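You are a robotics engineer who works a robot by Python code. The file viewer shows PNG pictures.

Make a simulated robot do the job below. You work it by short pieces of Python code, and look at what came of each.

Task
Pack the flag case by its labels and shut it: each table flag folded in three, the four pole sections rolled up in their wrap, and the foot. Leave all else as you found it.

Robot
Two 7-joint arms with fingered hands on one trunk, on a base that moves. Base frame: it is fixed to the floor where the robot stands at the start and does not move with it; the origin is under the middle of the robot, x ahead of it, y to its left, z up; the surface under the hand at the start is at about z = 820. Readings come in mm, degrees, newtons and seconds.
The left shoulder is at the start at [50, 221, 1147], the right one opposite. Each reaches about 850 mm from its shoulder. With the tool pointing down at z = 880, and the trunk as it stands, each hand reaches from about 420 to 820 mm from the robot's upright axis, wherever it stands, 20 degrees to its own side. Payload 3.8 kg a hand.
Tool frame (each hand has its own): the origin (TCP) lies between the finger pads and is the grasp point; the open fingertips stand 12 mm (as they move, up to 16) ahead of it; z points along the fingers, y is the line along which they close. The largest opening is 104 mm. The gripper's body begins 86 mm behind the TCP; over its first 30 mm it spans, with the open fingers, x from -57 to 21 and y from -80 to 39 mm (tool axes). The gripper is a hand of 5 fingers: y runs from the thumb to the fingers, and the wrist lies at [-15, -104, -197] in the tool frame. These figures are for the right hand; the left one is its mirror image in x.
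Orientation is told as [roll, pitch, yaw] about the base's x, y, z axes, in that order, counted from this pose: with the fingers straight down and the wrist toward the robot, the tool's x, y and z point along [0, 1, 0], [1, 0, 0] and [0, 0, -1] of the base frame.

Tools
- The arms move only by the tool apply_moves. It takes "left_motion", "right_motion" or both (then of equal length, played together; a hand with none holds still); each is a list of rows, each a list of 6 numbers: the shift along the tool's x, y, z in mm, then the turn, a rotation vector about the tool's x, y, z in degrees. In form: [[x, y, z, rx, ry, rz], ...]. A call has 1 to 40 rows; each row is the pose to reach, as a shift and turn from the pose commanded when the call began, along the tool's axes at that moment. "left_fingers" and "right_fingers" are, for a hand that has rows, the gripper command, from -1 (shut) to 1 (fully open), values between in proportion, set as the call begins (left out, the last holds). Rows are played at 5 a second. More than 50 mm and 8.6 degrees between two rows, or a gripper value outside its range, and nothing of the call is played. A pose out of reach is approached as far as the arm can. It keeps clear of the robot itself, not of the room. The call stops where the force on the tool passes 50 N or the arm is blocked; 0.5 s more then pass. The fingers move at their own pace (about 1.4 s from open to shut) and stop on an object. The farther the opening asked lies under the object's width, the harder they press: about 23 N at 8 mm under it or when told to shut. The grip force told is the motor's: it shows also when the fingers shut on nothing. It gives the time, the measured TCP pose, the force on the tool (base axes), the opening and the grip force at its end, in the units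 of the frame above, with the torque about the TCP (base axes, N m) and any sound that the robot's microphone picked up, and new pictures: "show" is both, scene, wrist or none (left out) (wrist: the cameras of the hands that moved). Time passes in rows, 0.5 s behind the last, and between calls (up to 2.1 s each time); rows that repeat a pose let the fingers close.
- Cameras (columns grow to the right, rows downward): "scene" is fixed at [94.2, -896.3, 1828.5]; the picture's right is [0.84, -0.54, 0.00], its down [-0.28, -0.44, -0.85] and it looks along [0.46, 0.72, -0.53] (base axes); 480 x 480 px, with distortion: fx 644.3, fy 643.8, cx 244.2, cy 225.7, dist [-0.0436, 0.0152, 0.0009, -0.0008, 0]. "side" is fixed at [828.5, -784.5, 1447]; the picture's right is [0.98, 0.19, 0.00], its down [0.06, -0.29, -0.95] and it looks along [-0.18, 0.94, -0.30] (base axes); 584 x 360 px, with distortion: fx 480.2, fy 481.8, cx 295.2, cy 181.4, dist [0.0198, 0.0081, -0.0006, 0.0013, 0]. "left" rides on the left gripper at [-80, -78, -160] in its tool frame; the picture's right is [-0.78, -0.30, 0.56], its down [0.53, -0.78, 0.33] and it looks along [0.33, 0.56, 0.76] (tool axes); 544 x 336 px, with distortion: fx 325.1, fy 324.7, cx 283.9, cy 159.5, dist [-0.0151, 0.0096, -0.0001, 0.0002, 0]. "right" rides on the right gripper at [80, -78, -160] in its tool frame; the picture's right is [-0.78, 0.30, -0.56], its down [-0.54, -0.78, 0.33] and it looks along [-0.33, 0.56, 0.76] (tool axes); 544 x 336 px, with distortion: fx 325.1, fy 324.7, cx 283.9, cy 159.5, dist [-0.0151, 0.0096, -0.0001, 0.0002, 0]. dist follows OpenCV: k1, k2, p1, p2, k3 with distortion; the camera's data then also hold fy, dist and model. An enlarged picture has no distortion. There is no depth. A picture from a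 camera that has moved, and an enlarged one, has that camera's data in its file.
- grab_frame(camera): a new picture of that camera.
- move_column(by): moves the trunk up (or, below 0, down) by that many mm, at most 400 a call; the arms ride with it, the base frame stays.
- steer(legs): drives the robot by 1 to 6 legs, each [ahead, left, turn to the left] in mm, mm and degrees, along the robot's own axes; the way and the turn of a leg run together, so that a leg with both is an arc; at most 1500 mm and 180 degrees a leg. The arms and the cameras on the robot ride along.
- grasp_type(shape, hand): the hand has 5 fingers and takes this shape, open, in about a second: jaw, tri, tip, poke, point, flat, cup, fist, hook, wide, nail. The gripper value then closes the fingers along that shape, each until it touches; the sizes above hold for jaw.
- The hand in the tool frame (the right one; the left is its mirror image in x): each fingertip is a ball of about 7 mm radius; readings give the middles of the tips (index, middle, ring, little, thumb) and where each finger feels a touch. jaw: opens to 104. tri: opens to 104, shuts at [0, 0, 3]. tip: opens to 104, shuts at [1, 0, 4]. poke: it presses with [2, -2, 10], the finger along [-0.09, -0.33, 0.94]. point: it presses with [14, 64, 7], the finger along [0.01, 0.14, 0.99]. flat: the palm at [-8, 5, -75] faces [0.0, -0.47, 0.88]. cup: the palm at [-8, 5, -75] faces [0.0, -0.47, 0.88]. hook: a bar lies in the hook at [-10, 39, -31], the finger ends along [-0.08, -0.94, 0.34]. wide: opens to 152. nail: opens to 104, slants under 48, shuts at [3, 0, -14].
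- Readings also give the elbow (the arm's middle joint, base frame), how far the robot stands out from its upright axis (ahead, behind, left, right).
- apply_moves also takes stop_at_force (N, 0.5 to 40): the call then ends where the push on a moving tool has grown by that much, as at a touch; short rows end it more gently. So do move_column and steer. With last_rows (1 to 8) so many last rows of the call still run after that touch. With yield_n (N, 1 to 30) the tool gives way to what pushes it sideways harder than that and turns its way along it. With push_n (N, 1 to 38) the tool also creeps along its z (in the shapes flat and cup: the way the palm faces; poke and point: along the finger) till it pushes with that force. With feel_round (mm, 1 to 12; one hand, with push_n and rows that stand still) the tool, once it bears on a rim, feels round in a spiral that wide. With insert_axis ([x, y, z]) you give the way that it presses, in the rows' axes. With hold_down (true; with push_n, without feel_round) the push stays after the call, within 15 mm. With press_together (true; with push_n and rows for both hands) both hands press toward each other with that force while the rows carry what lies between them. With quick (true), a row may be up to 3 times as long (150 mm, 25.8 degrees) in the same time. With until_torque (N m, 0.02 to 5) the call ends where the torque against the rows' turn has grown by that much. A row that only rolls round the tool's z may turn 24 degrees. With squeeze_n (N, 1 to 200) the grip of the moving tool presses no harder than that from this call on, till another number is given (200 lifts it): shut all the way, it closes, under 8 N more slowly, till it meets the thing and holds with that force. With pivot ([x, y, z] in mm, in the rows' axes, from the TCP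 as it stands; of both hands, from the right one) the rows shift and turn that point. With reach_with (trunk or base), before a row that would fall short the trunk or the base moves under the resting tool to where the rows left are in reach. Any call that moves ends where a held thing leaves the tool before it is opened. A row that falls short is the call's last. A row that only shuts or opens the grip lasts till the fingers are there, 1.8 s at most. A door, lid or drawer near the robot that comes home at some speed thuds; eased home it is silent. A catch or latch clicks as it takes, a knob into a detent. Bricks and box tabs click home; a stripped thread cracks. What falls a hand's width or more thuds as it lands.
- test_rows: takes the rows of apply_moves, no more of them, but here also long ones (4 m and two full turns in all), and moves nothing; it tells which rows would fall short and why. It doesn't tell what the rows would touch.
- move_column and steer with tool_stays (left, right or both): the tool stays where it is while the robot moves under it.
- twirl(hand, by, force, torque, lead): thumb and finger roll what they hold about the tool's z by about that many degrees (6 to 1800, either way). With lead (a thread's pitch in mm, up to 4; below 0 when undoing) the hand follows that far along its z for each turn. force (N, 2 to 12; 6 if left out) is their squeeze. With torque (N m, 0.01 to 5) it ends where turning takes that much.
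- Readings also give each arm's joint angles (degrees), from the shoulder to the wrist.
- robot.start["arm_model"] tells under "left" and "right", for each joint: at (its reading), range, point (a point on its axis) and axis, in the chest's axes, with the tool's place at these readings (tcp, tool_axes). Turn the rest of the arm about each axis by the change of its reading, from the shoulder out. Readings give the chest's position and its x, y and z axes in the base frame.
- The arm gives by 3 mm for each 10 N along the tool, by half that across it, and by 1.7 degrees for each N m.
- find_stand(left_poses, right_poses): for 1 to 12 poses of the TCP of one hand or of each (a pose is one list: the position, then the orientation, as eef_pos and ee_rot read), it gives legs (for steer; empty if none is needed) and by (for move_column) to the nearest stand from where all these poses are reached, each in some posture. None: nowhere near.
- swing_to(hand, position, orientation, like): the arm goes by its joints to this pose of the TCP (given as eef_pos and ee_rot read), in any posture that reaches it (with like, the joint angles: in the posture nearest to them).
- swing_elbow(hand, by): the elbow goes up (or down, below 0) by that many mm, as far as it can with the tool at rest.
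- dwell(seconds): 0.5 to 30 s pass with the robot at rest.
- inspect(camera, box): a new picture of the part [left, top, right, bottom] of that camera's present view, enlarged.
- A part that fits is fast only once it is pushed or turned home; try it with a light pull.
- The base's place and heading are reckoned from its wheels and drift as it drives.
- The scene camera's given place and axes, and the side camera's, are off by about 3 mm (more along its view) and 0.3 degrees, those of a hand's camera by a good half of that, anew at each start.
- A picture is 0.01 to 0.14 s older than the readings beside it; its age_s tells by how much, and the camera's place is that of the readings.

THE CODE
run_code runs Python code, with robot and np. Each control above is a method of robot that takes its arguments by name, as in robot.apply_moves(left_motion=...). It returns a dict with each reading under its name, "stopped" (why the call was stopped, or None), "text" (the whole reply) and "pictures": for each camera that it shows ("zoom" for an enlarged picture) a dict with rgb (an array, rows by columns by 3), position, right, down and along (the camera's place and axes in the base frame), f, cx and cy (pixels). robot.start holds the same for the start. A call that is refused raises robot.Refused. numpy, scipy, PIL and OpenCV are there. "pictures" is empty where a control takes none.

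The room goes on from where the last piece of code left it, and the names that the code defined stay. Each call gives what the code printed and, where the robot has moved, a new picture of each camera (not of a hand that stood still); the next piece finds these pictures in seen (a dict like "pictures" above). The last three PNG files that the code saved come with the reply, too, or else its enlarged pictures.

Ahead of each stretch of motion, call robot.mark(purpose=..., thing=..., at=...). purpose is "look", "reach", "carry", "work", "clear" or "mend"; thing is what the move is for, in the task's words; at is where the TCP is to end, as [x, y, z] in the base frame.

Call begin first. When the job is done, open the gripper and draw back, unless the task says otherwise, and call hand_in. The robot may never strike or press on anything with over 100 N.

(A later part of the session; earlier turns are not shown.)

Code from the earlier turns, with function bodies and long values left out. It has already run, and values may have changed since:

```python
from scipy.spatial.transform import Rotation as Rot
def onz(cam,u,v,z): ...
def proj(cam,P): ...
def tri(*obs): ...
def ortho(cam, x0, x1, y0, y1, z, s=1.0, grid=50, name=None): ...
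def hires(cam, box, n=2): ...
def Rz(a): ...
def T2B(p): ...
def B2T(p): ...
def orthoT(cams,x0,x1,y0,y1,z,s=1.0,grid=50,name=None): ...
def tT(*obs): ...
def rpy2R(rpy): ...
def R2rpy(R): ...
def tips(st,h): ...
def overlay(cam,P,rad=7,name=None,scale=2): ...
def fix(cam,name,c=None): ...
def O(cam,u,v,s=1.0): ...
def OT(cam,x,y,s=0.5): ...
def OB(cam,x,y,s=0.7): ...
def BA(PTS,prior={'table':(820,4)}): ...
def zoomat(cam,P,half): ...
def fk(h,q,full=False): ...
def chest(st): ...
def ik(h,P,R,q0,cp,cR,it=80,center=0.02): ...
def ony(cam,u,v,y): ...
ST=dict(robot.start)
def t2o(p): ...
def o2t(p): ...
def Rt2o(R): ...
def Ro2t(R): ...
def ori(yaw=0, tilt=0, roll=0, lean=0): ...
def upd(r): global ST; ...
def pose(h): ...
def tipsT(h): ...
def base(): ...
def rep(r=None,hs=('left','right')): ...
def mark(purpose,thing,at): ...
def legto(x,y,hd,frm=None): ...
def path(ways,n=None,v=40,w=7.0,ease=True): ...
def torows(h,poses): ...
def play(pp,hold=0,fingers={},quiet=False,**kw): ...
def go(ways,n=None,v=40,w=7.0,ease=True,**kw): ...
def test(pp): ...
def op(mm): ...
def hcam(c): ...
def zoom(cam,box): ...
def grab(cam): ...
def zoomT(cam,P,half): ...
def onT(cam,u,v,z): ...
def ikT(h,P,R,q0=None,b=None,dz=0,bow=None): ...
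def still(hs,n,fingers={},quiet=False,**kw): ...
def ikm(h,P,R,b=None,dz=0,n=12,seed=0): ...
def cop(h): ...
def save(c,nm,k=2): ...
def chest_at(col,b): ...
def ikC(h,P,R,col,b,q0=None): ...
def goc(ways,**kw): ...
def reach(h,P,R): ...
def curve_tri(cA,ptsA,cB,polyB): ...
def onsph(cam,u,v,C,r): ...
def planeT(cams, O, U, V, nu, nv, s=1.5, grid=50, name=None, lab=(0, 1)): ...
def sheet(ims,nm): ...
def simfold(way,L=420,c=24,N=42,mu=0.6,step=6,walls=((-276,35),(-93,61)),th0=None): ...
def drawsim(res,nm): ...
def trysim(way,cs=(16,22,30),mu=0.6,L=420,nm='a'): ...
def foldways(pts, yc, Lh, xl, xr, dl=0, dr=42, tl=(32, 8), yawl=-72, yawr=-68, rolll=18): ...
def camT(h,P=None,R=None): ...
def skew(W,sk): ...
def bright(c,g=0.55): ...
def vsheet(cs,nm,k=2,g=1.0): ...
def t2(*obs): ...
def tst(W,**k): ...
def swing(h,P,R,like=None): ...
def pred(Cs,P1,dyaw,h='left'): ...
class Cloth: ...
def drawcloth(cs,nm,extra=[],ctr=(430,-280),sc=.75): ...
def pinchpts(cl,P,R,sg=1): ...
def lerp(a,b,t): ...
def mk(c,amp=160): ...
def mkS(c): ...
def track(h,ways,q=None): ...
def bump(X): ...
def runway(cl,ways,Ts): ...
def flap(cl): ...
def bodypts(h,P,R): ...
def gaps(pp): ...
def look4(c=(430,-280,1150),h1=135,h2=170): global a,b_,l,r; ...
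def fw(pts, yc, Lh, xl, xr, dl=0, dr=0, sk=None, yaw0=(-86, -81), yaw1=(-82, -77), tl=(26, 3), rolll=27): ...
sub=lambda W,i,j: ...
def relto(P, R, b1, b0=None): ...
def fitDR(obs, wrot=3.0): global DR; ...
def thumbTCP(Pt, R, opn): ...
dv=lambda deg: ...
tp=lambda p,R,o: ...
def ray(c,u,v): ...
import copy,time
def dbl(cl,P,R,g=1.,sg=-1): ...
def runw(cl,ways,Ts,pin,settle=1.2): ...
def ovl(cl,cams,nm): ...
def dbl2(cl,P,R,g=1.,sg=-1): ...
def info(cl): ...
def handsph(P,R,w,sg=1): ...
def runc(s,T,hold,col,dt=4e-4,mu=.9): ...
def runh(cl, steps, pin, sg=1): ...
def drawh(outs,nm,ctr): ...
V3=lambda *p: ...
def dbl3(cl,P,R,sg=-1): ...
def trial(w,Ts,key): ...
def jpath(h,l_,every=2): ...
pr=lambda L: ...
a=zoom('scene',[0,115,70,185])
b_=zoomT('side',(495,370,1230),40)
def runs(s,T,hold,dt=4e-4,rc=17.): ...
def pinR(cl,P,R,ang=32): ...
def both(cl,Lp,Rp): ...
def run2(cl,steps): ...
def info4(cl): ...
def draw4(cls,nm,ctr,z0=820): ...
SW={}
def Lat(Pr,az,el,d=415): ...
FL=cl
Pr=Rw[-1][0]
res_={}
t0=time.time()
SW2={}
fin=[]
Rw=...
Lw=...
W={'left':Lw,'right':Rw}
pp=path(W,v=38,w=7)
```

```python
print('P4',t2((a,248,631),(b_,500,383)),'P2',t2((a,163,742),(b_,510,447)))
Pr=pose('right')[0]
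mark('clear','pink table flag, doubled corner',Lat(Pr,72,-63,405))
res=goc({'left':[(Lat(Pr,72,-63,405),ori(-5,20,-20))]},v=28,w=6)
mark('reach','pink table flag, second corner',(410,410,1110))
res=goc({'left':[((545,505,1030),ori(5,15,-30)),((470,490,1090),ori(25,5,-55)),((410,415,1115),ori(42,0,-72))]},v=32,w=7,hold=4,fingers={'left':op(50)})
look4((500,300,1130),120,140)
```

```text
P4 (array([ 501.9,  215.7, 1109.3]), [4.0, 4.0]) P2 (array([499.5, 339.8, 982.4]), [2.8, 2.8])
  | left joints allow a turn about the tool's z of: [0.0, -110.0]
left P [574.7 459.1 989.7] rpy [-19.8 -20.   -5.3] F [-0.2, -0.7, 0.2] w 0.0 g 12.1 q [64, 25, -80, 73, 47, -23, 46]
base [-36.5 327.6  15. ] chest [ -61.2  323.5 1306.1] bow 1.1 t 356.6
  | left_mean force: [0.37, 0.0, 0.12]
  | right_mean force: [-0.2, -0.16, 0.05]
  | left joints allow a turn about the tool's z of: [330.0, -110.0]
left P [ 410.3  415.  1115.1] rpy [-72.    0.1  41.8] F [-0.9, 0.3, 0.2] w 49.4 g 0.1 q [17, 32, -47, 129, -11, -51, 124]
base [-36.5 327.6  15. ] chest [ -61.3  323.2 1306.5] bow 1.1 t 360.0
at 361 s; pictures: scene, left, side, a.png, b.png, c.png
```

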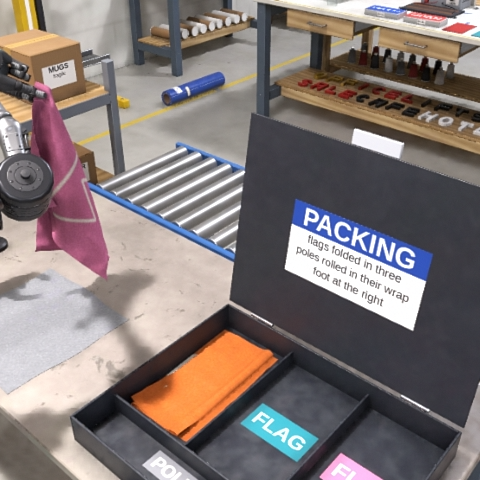

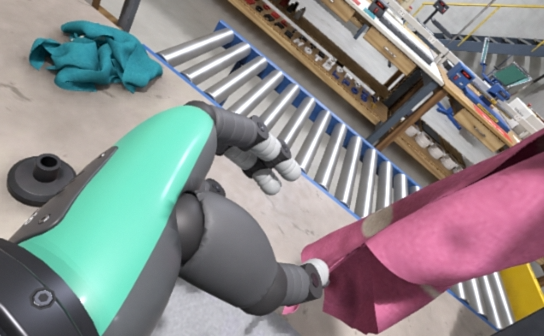

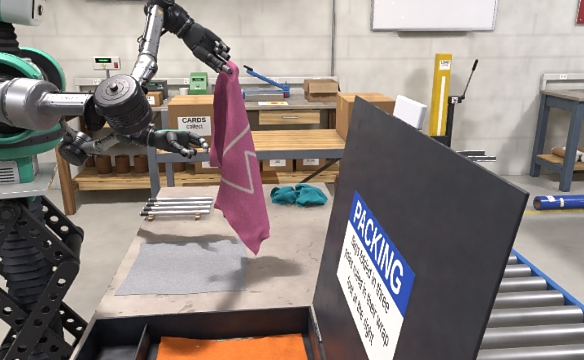

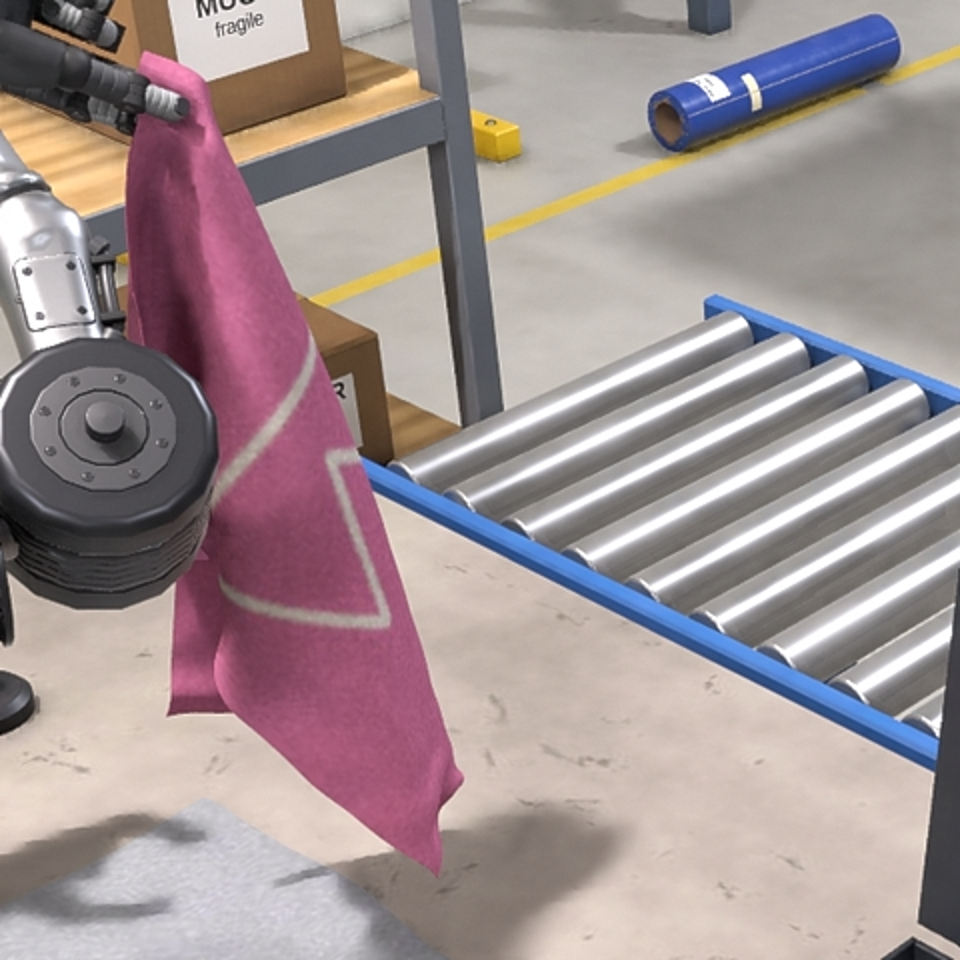

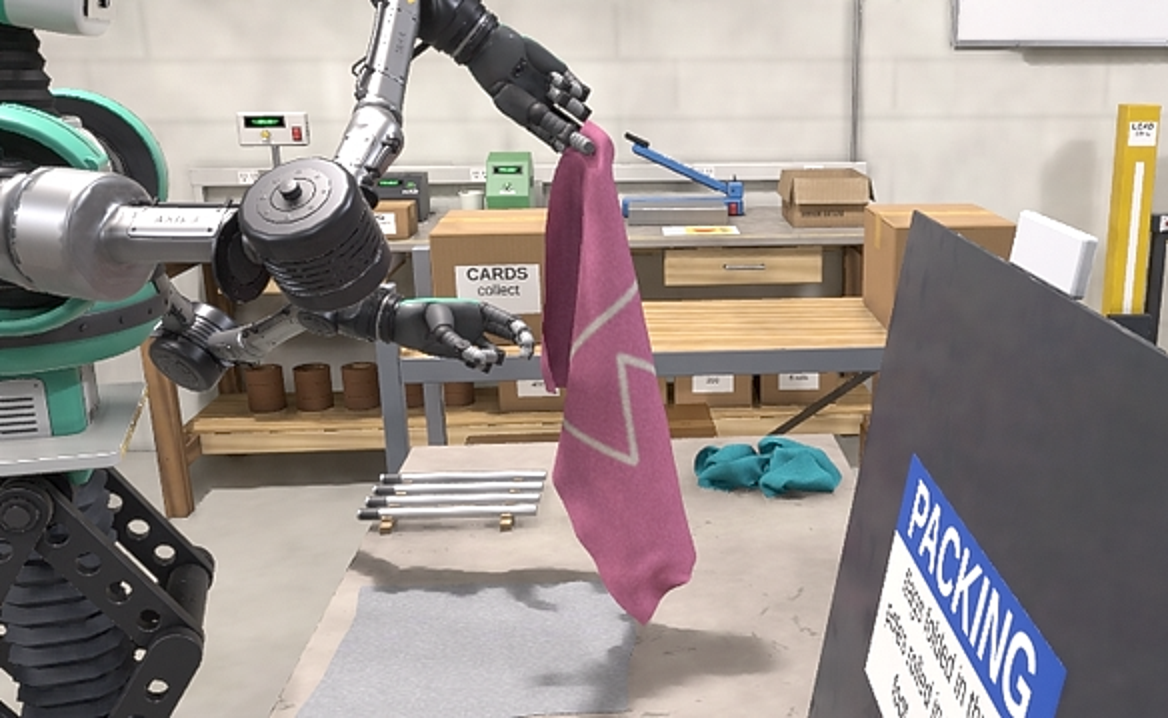

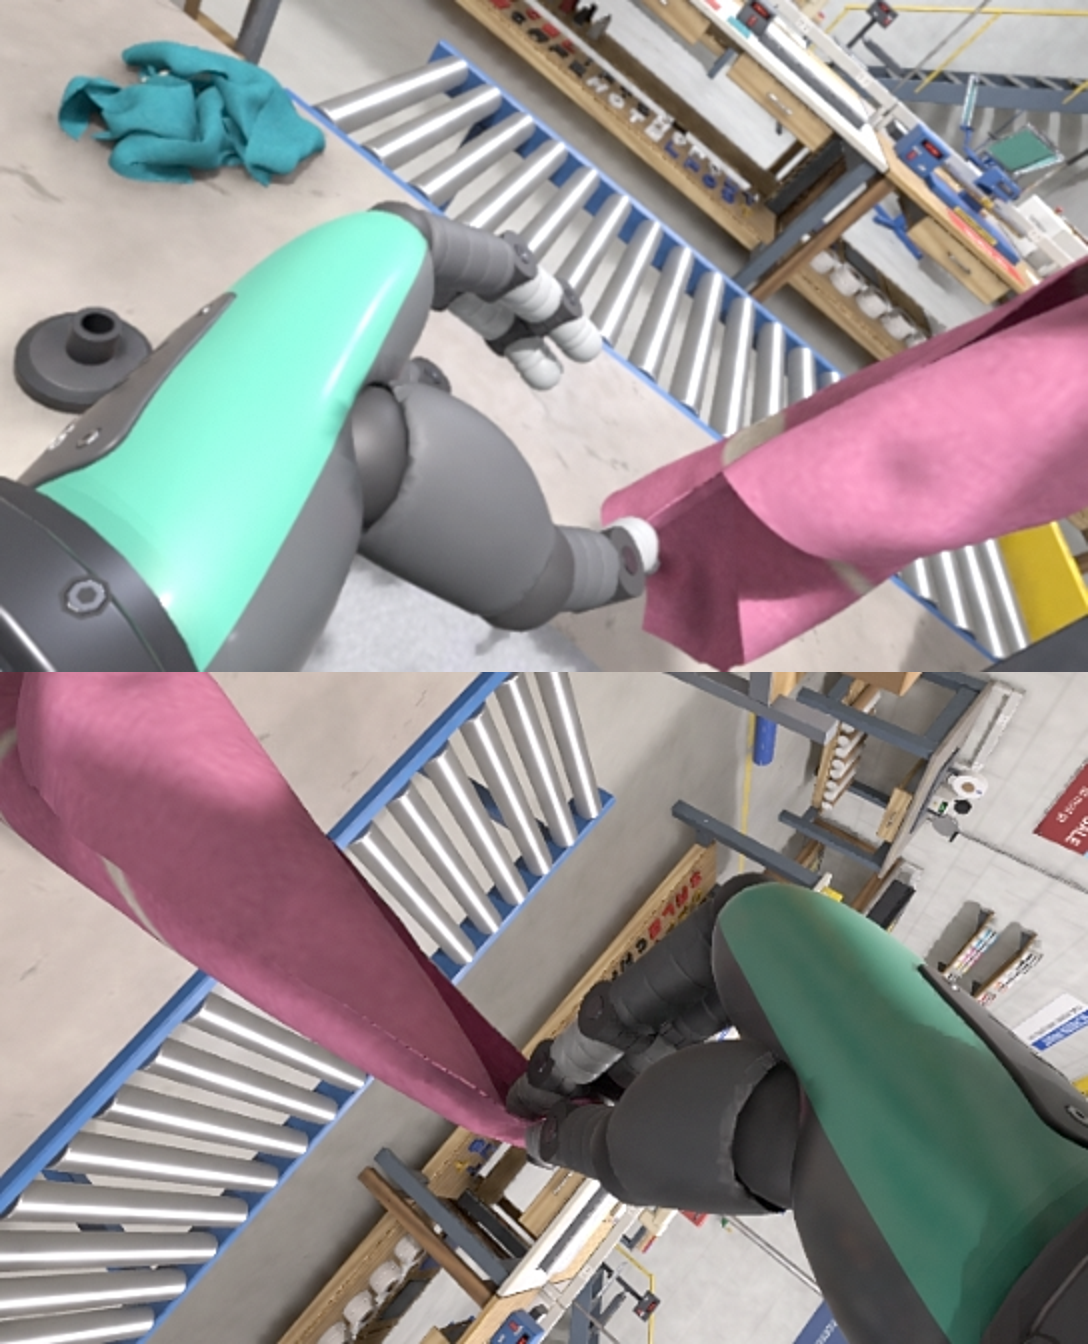

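```python
l=zoom('left',[280,110,544,336]);save(l,'a')
b_=zoomT('side',(480,300,1150),55);save(bright(b_,.75),'b')
r=zoom('right',[0,0,300,240]);save(bright(r,.75),'c')
```

```text
at 364 s; pictures: a.png, b.png, c.png
```

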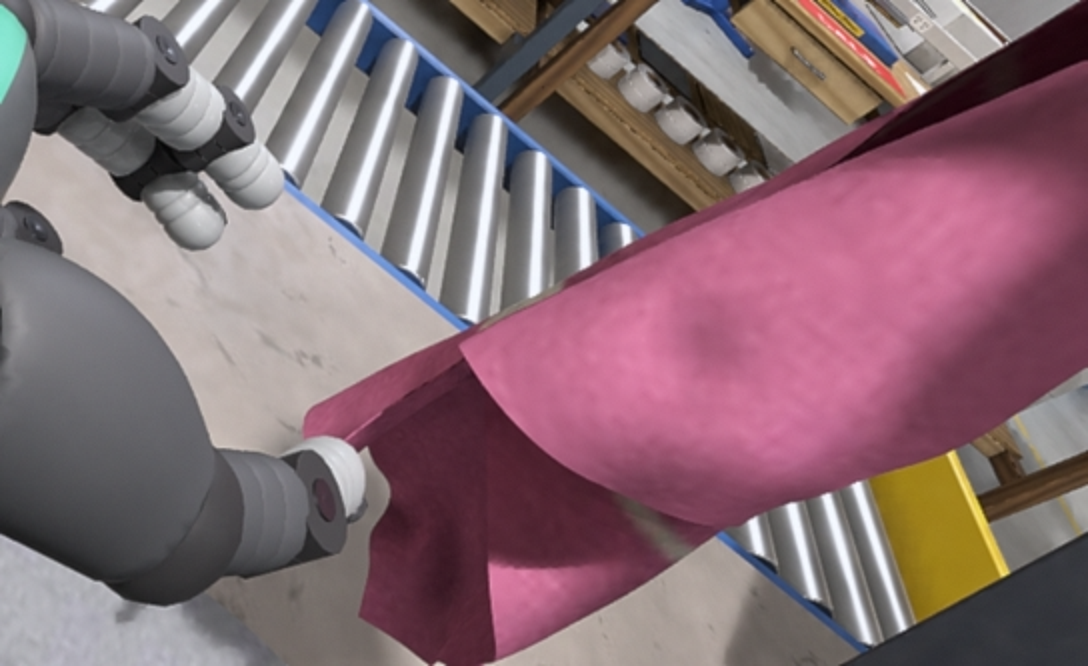

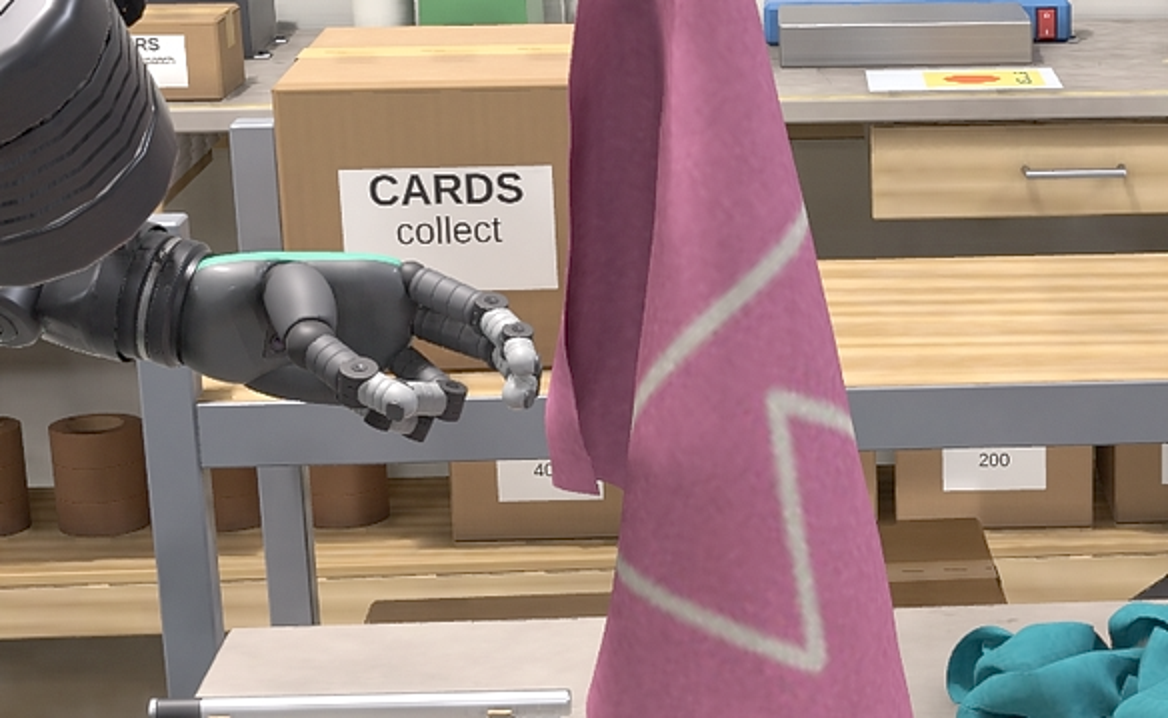

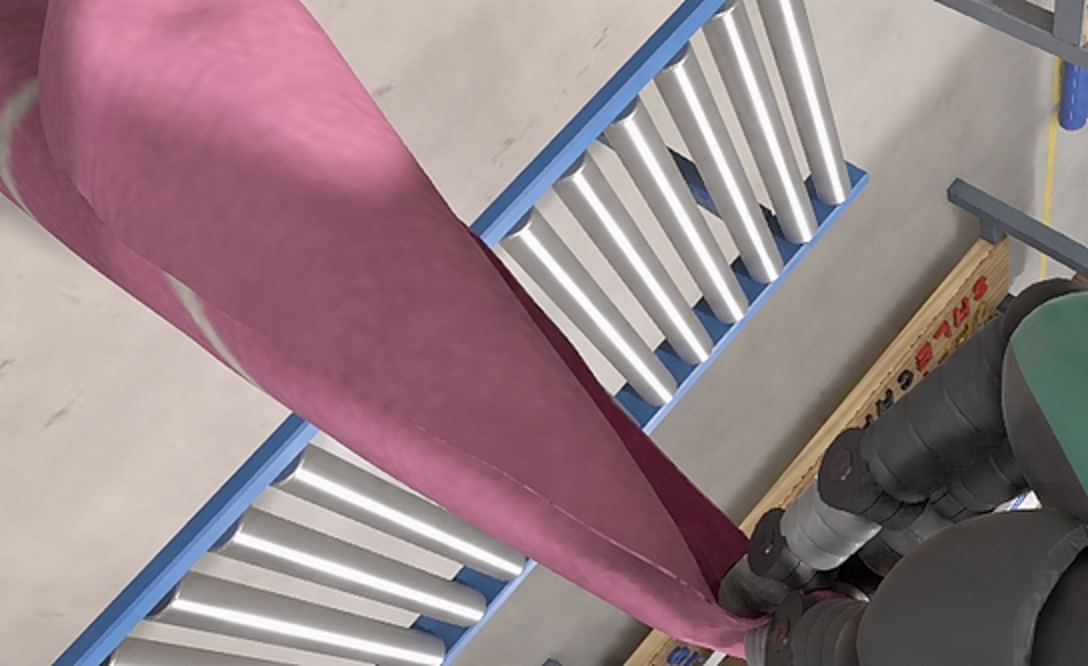

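```python
print('low edge',curve_tri(b_,[(600,494),(580,492),(560,487),(552,470),(610,486),(622,488)],l,[(462,347),(480,385),(510,425),(560,463),(620,497),(680,518),(740,526)]))
for uv in [(740,525),(700,522),(660,510)]: print(t2((b_,600,494),(l,*uv)))
print('short edge',curve_tri(b_,[(574,20),(569,120),(568,220),(568,310),(578,400),(590,450),(600,492)],r,[(720,600),(620,540),(520,480),(400,418),(280,345),(170,275),(100,220),(60,170),(40,90),(45,0)]))
print('short edge',curve_tri(b_,[(569,120),(568,220),(560,340),(548,410)],l,[(740,525),(800,500),(880,473),(950,450),(1020,415),(1088,370)]))
a=zoomT('scene',(500,300,1130),120)
print('front sheet pattern pts',t2((a,385,622),(b_,818,662)),t2((a,335,458),(b_,777,402)),t2((a,222,585),(b_,620,570)),t2((a,215,495),(b_,640,395)))
print('P2',t2((a,168,714),(l,360,615)))
```

```text
low edge [(array([ 479.,  329., 1086.]), 0.0), (array([ 472.,  319., 1090.]), 0.0), (array([ 465.,  298., 1098.]), 0.0), (array([ 460.,  324., 1099.]), 0.0), (array([ 483.,  338., 1087.]), 0.0), (array([ 488.,  339., 1086.]), 0.0)]
(array([ 484. ,  253.5, 1105.9]), [1.2, 1.2])
(array([ 481.9,  263.8, 1101.6]), [3.1, 3.1])
(array([ 480.5,  275.1, 1097.9]), [3.9, 3.9])
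short edge [(array([ 483.,  268., 1294.]), 0.1), (array([ 479.,  261., 1256.]), 0.1), (array([ 478.,  255., 1218.]), 0.0), (array([ 476.,  251., 1183.]), 0.1), (array([ 478.,  251., 1147.]), 0.1), (array([ 482.,  253., 1125.]), 0.1), (array([ 485.,  257., 1107.]), 0.0)]
short edge [(array([ 468.,  280., 1228.]), 26.8), (array([ 474.,  267., 1208.]), 8.1), (array([ 472.,  260., 1169.]), 0.1), (array([ 465.,  270., 1138.]), 0.0)]
front sheet pattern pts (array([ 568.5,  218.7, 1041.1]), [3.7, 3.7]) (array([ 556.7,  227.7, 1148.7]), [1.0, 1.0]) (array([ 492.3,  263.9, 1074.8]), [3.5, 3.5]) (array([ 499.6,  261.6, 1140.9]), [5.0, 5.0])
P2 (array([464.9, 298. , 991.6]), [2.4, 2.4])
at 366 s; pictures: 669_zoom.png
```

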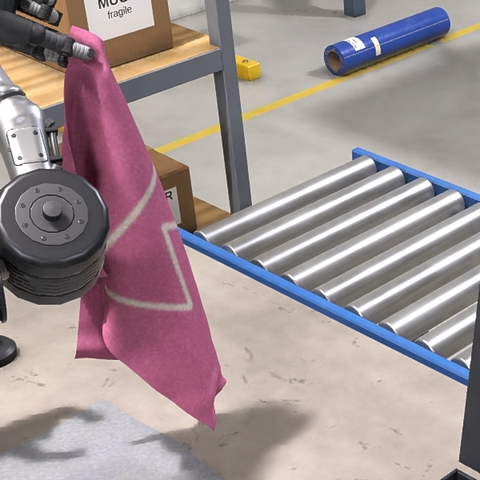

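```python
Rp=pose('right')
def mkcl(c):
    cl=Cloth(L=432,Wd=285,nu=20,nv=14,c=c,mu=.7);cl.floor=lambda X:np.full(len(X),822.);return cl
def pinR(cl,P,R,ang=None):
    ang=getattr(cl,'ang',32);n,m=cl.nu,cl.nv;ix=np.array([(n-1)*m+m-1,(n-1)*m+m-2,(n-2)*m+m-1,(n-2)*m+m-2]);uv=(cl.UV[-1]-cl.UV[ix])-[23,27];A=np.radians(ang)
    return ix,P+uv[:,:1]*(np.cos(A)*R[:,2]-np.sin(A)*R[:,0])+uv[:,1:]*(np.sin(A)*R[:,2]+np.cos(A)*R[:,0])
NOW={}
for c,ang in ((18,32),(21,32),(21,15),(24,32)):
    cl=mkcl(c);cl.ang=ang;n,m=cl.nu,cl.nv
    uv=(cl.UV[-1]-cl.UV)-[23,27];th=np.degrees(np.arctan2(uv[:,0],uv[:,1]));rr=np.linalg.norm(uv,axis=1)   # th 0: along the short edge
    ths=[-180,-5,10,20,28,42,57,68,80,95,180];dx=[-34,-34,-55,-45,-20,-22,45,60,20,-35,-35];dy=[-30,-30,15,50,35,-22,-55,0,45,45,45]
    d=np.c_[np.interp(th,ths,dx),np.interp(th,ths,dy),np.full(cl.n,-250.)];d/=np.linalg.norm(d,axis=1)[:,None]
    cl.X=Rp[0]+d*rr[:,None];iR,YR=pinR(cl,*Rp);X0=cl.X[iR].copy();cl.drag=25
    runs(cl,1.,lambda t:(iR,X0+(YR-X0)*t));cl.drag=4;cl.LR=(None,Rp);run2(cl,[(None,Rp,3.)]);NOW[c,ang]=cl;print(c,ang,info4(cl))
print('real',(V3(484,254,1106)-Rp[0]).round())
draw4(list(NOW.values()),'a',(520,285))
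```

```text
18 32 ([-68.0, -62.0, -243.0], [164, 183, 206], 42, 44)
21 32 ([-54.0, 32.0, -253.0], [100, 111, 121], 30, 329)
21 15 ([-101.0, -51.0, -230.0], [242, 230, 205], 84, 64)
24 32 ([14.0, 133.0, -223.0], [100, 99, 105], 53, 296)
real [ -34.  -30. -245.]
at 366 s; pictures: a.png
```

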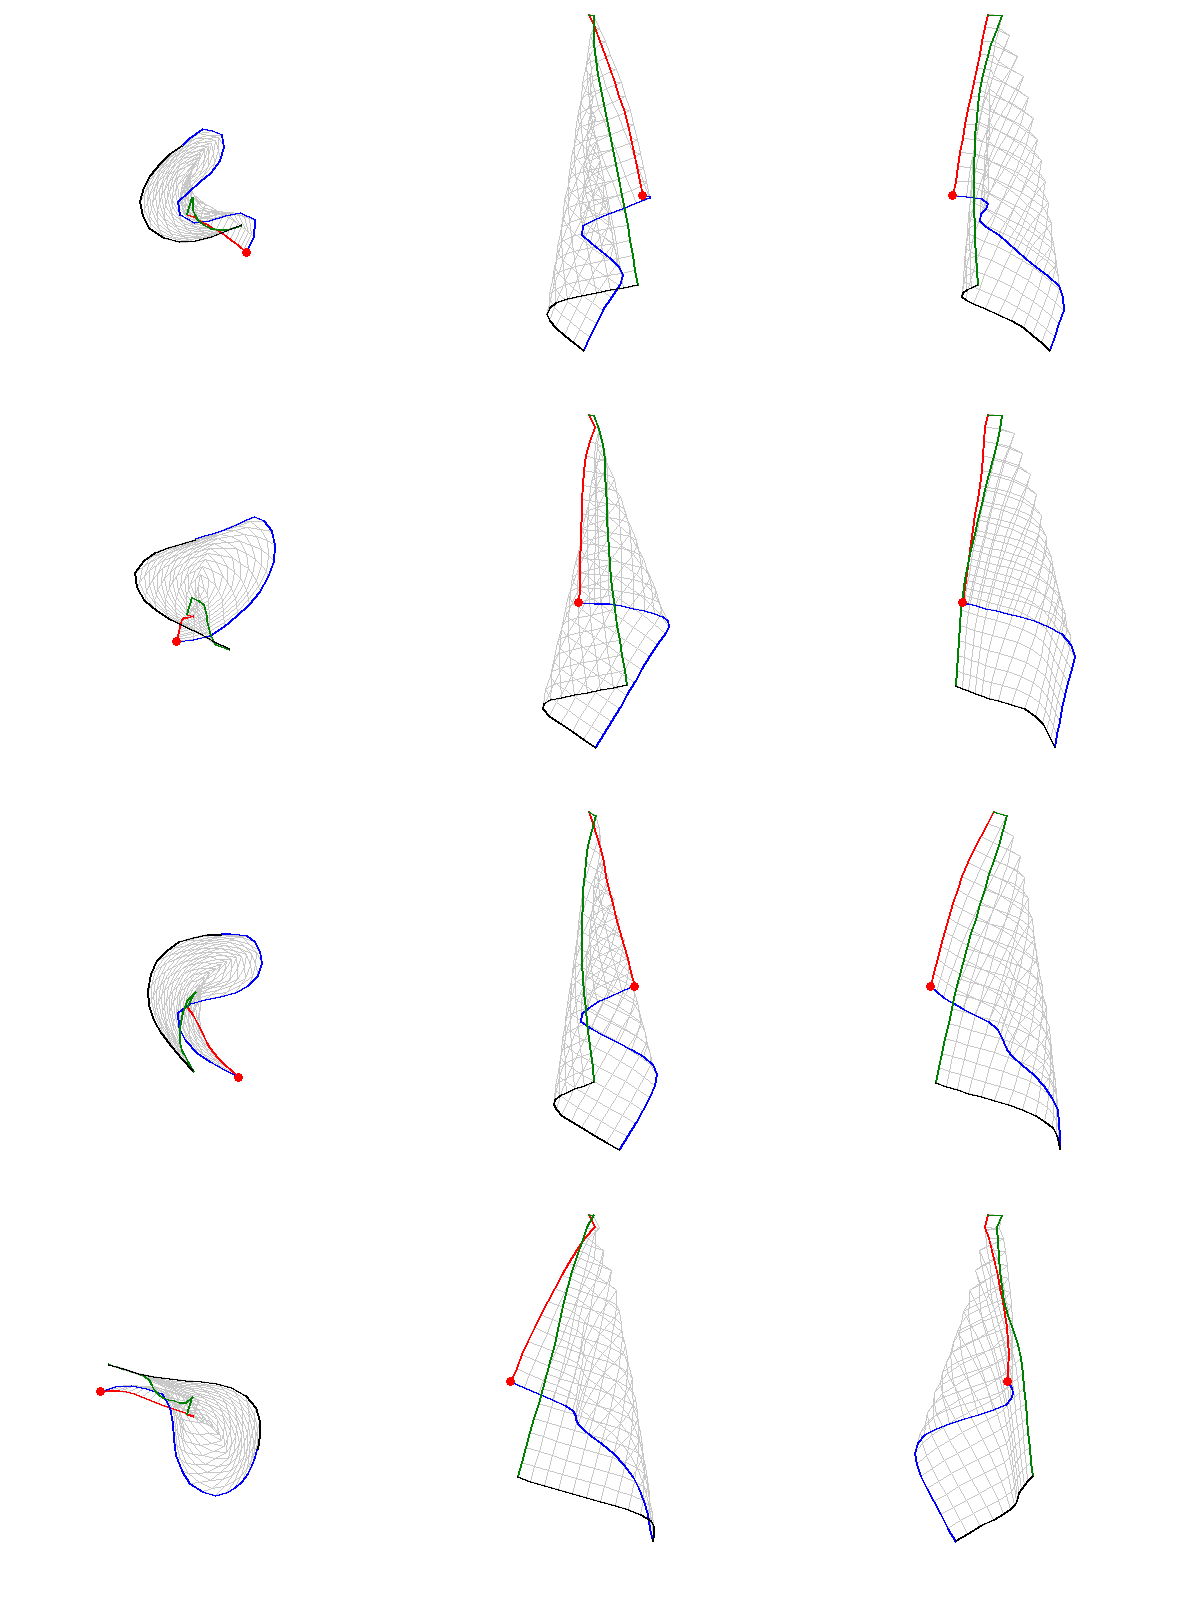

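```python
bb=base();R0=pose('right')[1]
def twist(R1,R0):
    q=Rot.from_matrix(R1@R0.T).as_quat();return np.degrees(2*np.arctan2(q[2],q[3]))
qR=ST['right_joint angles'];qL=ST['left_joint angles']
for P in [(480,330,1350),(480,400,1350),(520,380,1350),(450,440,1350),(500,300,1300)]:
    print(P)
    for o_ in [(40,-25,-55),(25,-15,-45),(10,-10,-40),(0,0,-35),(-15,0,-30),(-20,10,-40),(-30,0,-15)]:
        k=ikC('right',P,ori(*o_),150,bb,qR);print('   R',o_,round(twist(ori(*o_),R0)),k[:3])
    for ph in (-15,0,15,30):
        print('   L',ph,[ikC('left',V3(*P)+[-35,0,dz],ori(90+ph,0,-70),150,bb,qL)[:2] for dz in (-130,-225)])
```

```text
(480, 330, 1350)
   R (40, -25, -55) -32 ([128, 21, -104, 90, 78, -100, 6], 0.0, 0.0)
   R (25, -15, -45) -50 ([129, 19, -106, 85, 82, -101, 24], 0.0, 0.0)
   R (10, -10, -40) -66 ([131, 15, -110, 79, 86, -104, 38], 0.0, 0.0)
   R (0, 0, -35) -76 ([133, 16, -111, 82, 84, -105, 54], 0.0, 0.0)
   R (-15, 0, -30) 268 ([133, 11, -115, 73, 90, -109, 64], 0.0, 0.0)
   R (-20, 10, -40) 266 ([133, 2, -123, 69, 88, -114, 66], 0.0, 0.0)
   R (-30, 0, -15) 249 ([133, 15, -113, 74, 95, -109, 84], 0.0, 0.0)
   L -15 [([25, -15, -56, 108, -52, -92, 124], 0.0), ([14, -11, -57, 103, -59, -80, 134], 0.0)]
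   L 0 [([29, -23, -58, 94, -63, -102, 132], 0.6), ([18, -19, -58, 89, -68, -94, 143], 0.0)]
   L 15 [([40, -23, -60, 78, -61, -115, 143], 41.6), ([31, -23, -62, 72, -62, -111, 154], 24.9)]
   L 30 [([44, -23, -53, 61, -68, -115, 148], 124.4), ([39, -23, -58, 53, -61, -115, 164], 111.3)]
(480, 400, 1350)
   R (40, -25, -55) -32 ([125, 7, -103, 76, 78, -100, 5], 0.0, 0.0)
   R (25, -15, -45) -50 ([126, 5, -104, 69, 81, -102, 23], 0.0, 0.0)
   R (10, -10, -40) -66 ([126, 1, -107, 62, 84, -106, 36], 0.0, 0.0)
   R (0, 0, -35) -76 ([128, 2, -109, 65, 83, -107, 52], 0.0, 0.0)
   R (-15, 0, -30) 268 ([127, -3, -111, 54, 88, -112, 61], 0.0, 0.0)
   R (-20, 10, -40) 266 ([126, -13, -122, 46, 85, -115, 59], 4.2, 1.1)
   R (-30, 0, -15) 249 ([128, 2, -111, 57, 93, -111, 82], 0.0, 0.0)
   L -15 [([21, -8, -48, 117, -48, -87, 117], 0.0), ([9, -4, -48, 112, -55, -74, 128], 0.0)]
   L 0 [([24, -16, -51, 106, -62, -97, 125], 0.0), ([13, -12, -52, 101, -67, -87, 137], 0.0)]
   L 15 [([30, -23, -51, 92, -71, -108, 133], 1.4), ([19, -20, -52, 87, -74, -101, 145], 0.0)]
   L 30 [([38, -23, -49, 75, -73, -115, 142], 48.2), ([32, -23, -53, 68, -69, -115, 156], 24.4)]
(520, 380, 1350)
   R (40, -25, -55) -32 ([120, 10, -99, 71, 70, -100, -2], 0.0, 0.0)
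   R (25, -15, -45) -50 ([120, 8, -99, 64, 73, -103, 17], 0.0, 0.0)
   R (10, -10, -40) -66 ([120, 3, -101, 56, 74, -106, 29], 0.0, 0.0)
   R (0, 0, -35) -76 ([122, 4, -104, 60, 73, -107, 46], 0.0, 0.0)
   R (-15, 0, -30) 268 ([120, -2, -105, 47, 76, -112, 53], 0.0, 0.0)
   R (-20, 10, -40) 266 ([117, -11, -109, 38, 65, -115, 51], 8.4, 2.2)
   R (-30, 0, -15) 249 ([123, 2, -106, 50, 84, -111, 74], 0.0, 0.0)
   L -15 [([30, -10, -49, 107, -44, -87, 123], 0.0), ([18, -7, -49, 102, -52, -75, 132], 0.0)]
   L 0 [([33, -18, -51, 95, -57, -98, 131], 0.0), ([23, -15, -52, 90, -62, -89, 141], 0.0)]
   L 15 [([42, -23, -53, 78, -59, -111, 142], 7.8), ([31, -23, -53, 73, -65, -103, 152], 2.1)]
   L 30 [([51, -23, -51, 59, -58, -115, 152], 78.7), ([46, -23, -57, 51, -51, -115, 166], 65.8)]
(450, 440, 1350)
   R (40, -25, -55) -32 ([127, 0, -103, 71, 82, -101, 7], 0.0, 0.0)
   R (25, -15, -45) -50 ([127, -2, -104, 65, 85, -104, 25], 0.0, 0.0)
   R (10, -10, -40) -66 ([127, -6, -107, 57, 87, -108, 38], 0.0, 0.0)
   R (0, 0, -35) -76 ([129, -5, -109, 61, 86, -108, 54], 0.0, 0.0)
   R (-15, 0, -30) 268 ([127, -10, -111, 49, 90, -114, 62], 0.0, 0.0)
   R (-20, 10, -40) 266 ([125, -22, -124, 37, 89, -115, 57], 12.5, 3.2)
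   R (-30, 0, -15) 249 ([129, -5, -110, 53, 97, -113, 84], 0.0, 0.0)
   L -15 [([14, -5, -45, 128, -47, -85, 112], 0.0), ([2, 0, -44, 122, -54, -71, 123], 0.0)]
   L 0 [([16, -13, -49, 118, -65, -94, 119], 0.0), ([5, -8, -48, 112, -68, -84, 132], 0.0)]
   L 15 [([21, -20, -49, 105, -76, -104, 126], 0.0), ([11, -16, -49, 100, -78, -97, 140], 0.0)]
   L 30 [([29, -23, -48, 89, -81, -115, 134], 12.0), ([19, -23, -48, 84, -82, -110, 148], 1.0)]
(500, 300, 1300)
   R (40, -25, -55) -32 ([121, 28, -103, 97, 70, -99, 7], 0.0, 0.0)
   R (25, -15, -45) -50 ([122, 26, -105, 91, 74, -100, 26], 0.0, 0.0)
   R (10, -10, -40) -66 ([125, 22, -109, 86, 79, -102, 41], 0.0, 0.0)
   R (0, 0, -35) -76 ([126, 23, -111, 88, 77, -103, 57], 0.0, 0.0)
   R (-15, 0, -30) 268 ([128, 18, -115, 80, 84, -106, 67], 0.0, 0.0)
   R (-20, 10, -40) 266 ([128, 8, -123, 76, 82, -112, 71], 0.0, 0.0)
   R (-30, 0, -15) 249 ([128, 23, -112, 81, 88, -106, 86], 0.0, 0.0)
   L -15 [([25, -16, -59, 97, -54, -87, 133], 0.0), ([16, -14, -59, 89, -61, -77, 144], 0.0)]
   L 0 [([32, -23, -61, 82, -58, -102, 144], 6.6), ([22, -23, -60, 74, -65, -92, 154], 0.0)]
   L 15 [([45, -23, -66, 64, -49, -115, 157], 70.2), ([38, -23, -69, 53, -49, -111, 169], 76.6)]
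   L 30 [([50, -23, -59, 46, -52, -115, 164], 169.9), ([45, -23, -61, 34, -48, -115, 172], 197.8)]
at 366 s; pictures: none, as the robot has not moved
```

```python
W={'right':[((505,335,1350),ori(32,-15,-48)),((500,385,1350),ori(-8,0,-35))],
   'left':[((385,440,1120),ori(68,0,-72)),((378,425,1128),ori(92,0,-72))]}
pp=path(W,v=25,w=6);print(len(pp['left']),min(gaps(pp)));print(tst(W,v=25,w=6))
mark('reach','pink table flag, second corner',(378,425,1128))
res=goc(W,v=25,w=6,hold=3)
if res: look4((470,400,1150),90,90)
```

```text
17 149
every row is in reach
  | left_mean force: [-0.14, 0.04, 0.21]
  | right_mean force: [-0.09, -0.29, -0.25]
  | left joints allow a turn about the tool's z of: [360.0, -20.0]
  | right joints allow a turn about the tool's z of: [30.0, -80.0]
right P [ 500.3  384.8 1349.1] rpy [-35.2   0.   -7.7] F [-0.1, 0.8, -0.4] w 0.0 g 11.5 q [124, 1, -104, 56, 76, -113, 50]
left P [ 378.2  424.4 1129.6] rpy [-71.9   0.1  92.3] F [-0.1, 1.0, 0.3] w 49.4 g 0.0 q [12, -2, -60, 116, -68, -99, 137]
base [-36.5 327.6  15. ] chest [ -61.2  323.4 1306.4] bow 1.1 t 371.4
at 373 s; pictures: scene, right, left, side, a.png, b.png, c.png
```

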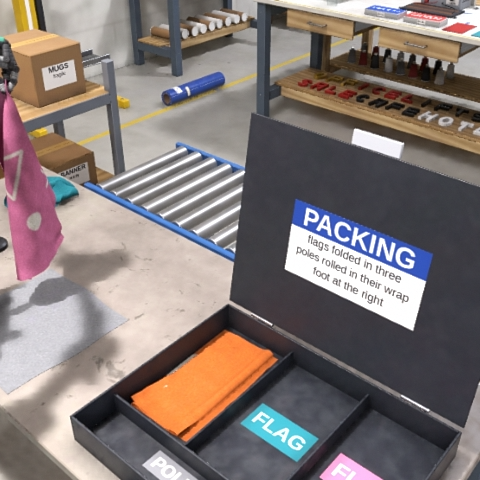

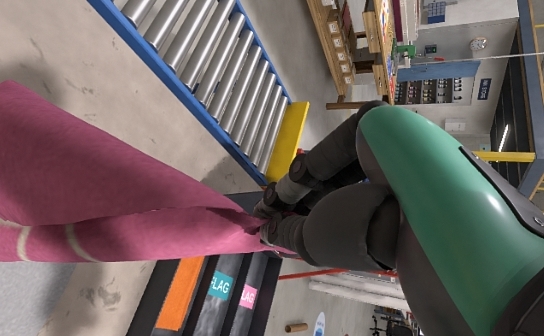

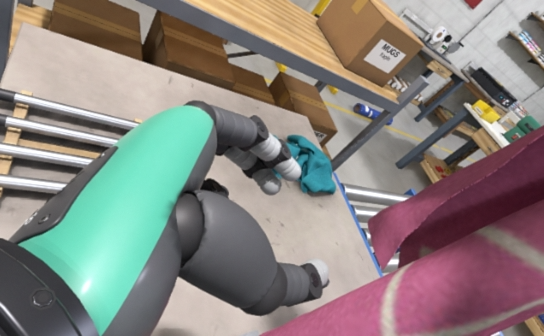

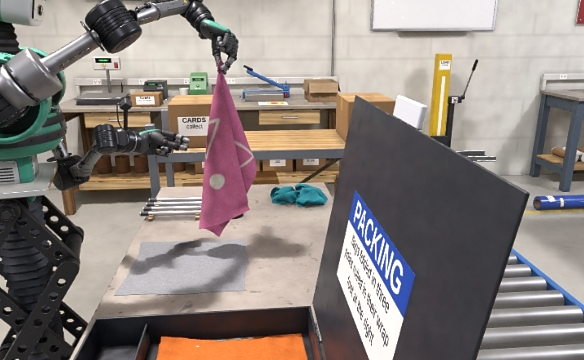

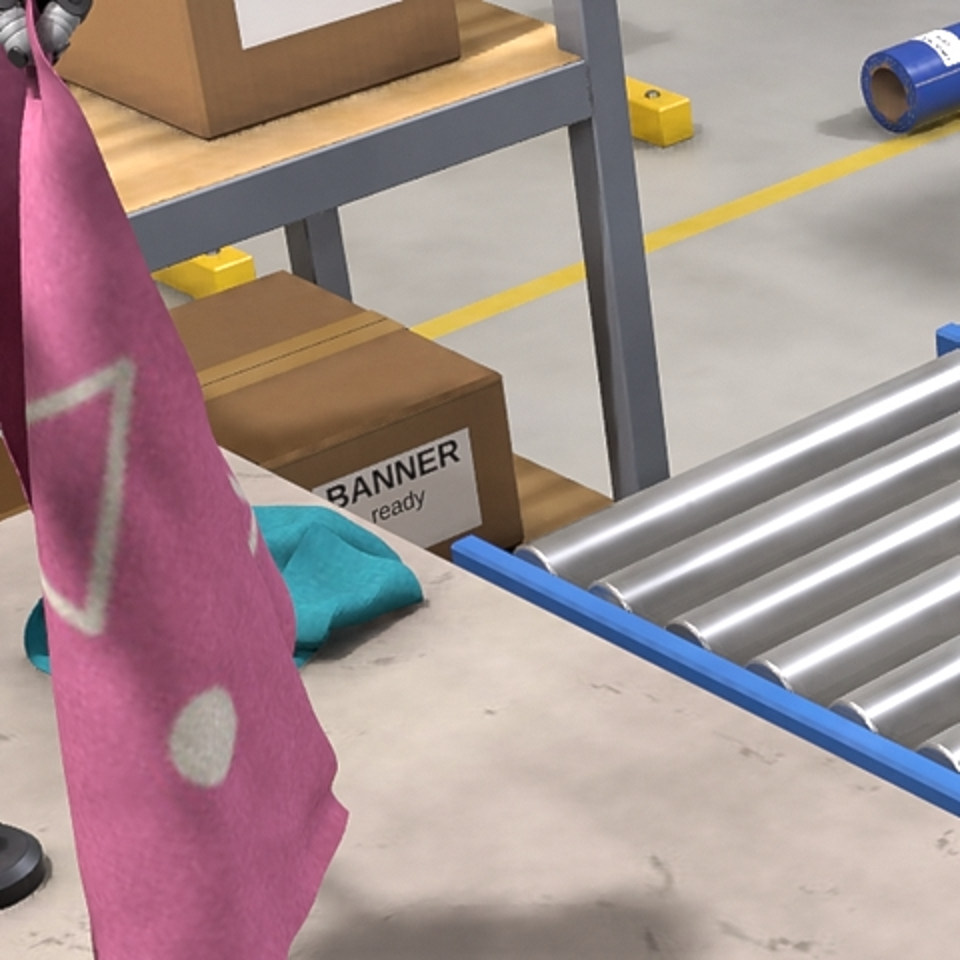

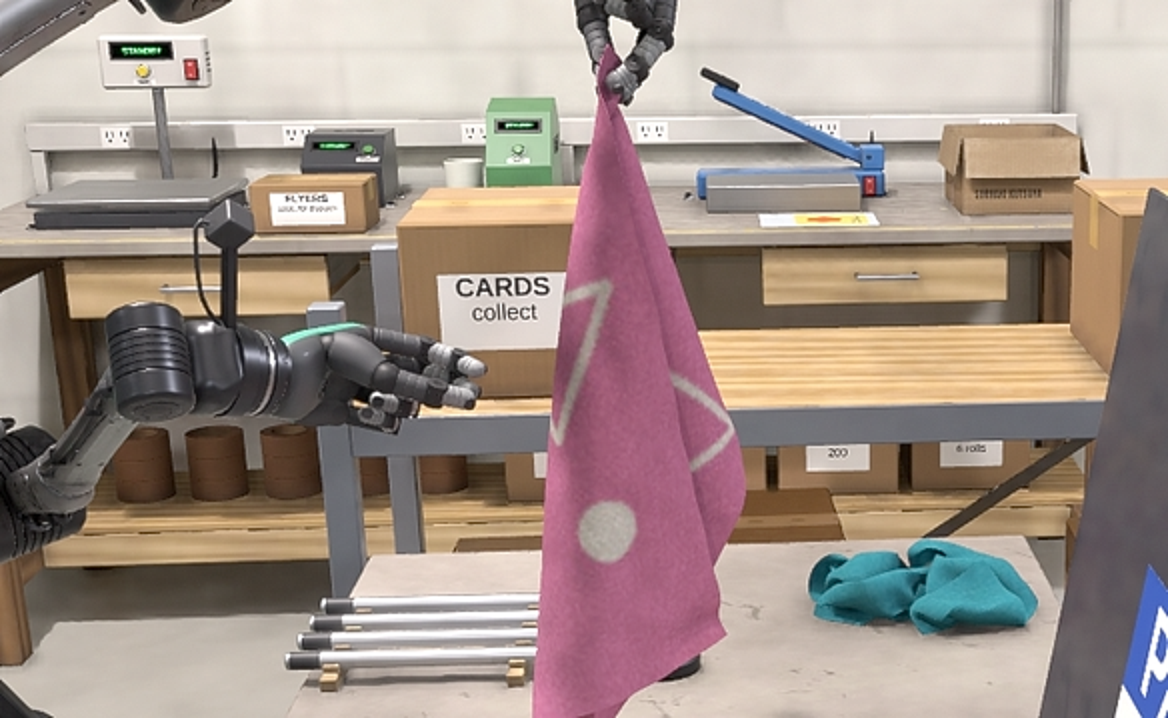

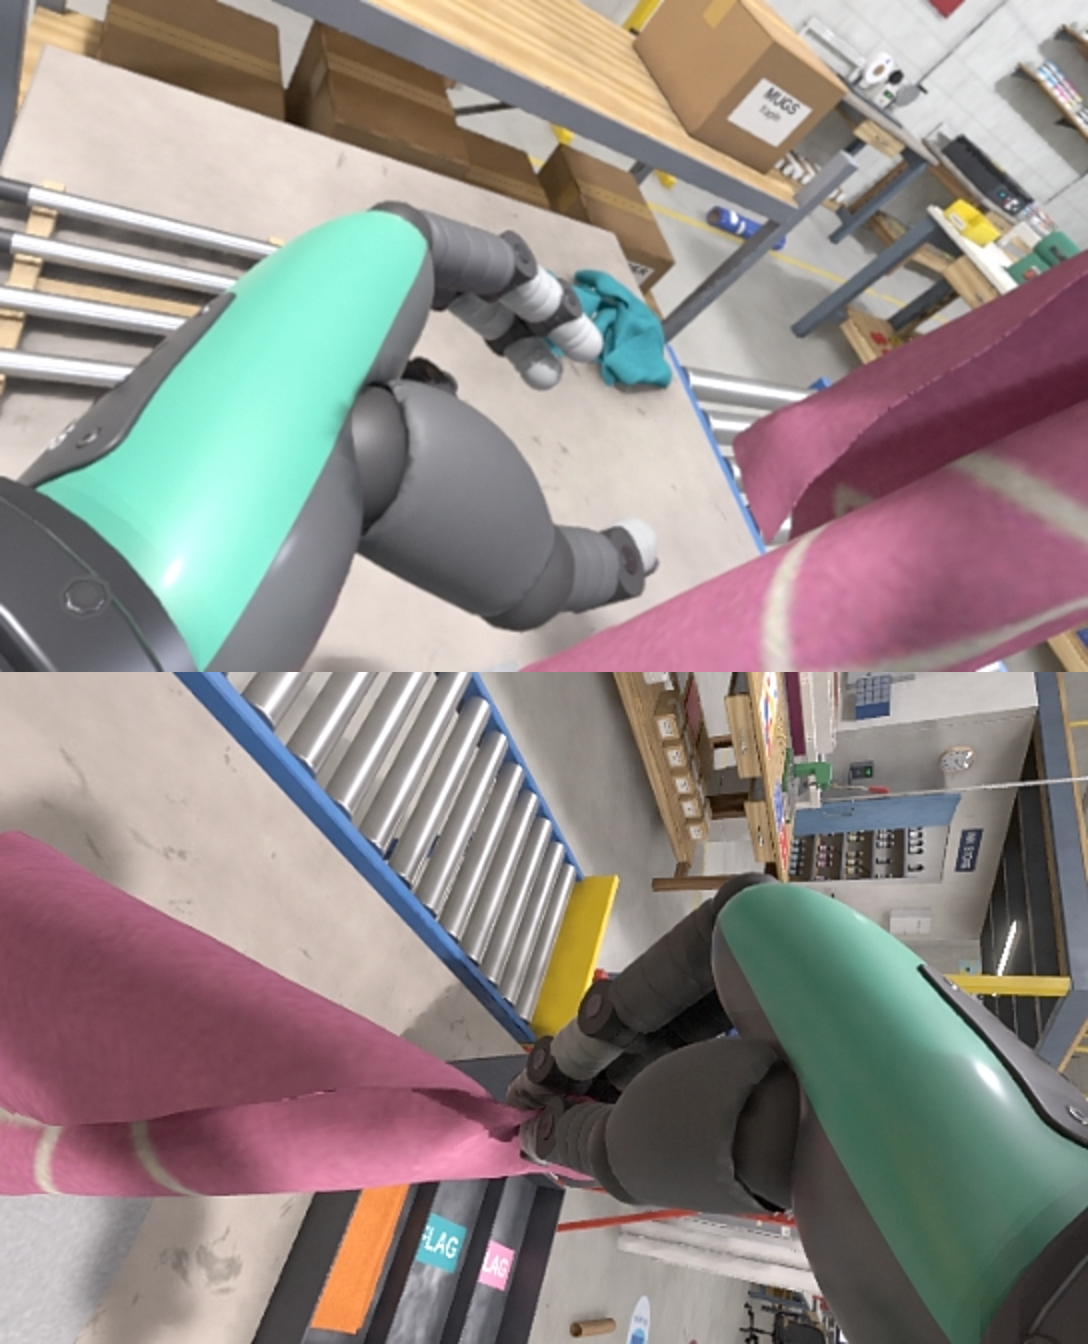

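```python
l=zoom('left',[300,110,544,336]);save(bright(l,.8),'a')
r=zoom('right',[0,60,290,290]);save(bright(r,.8),'b')
```

```text
at 374 s; pictures: a.png, b.png
```

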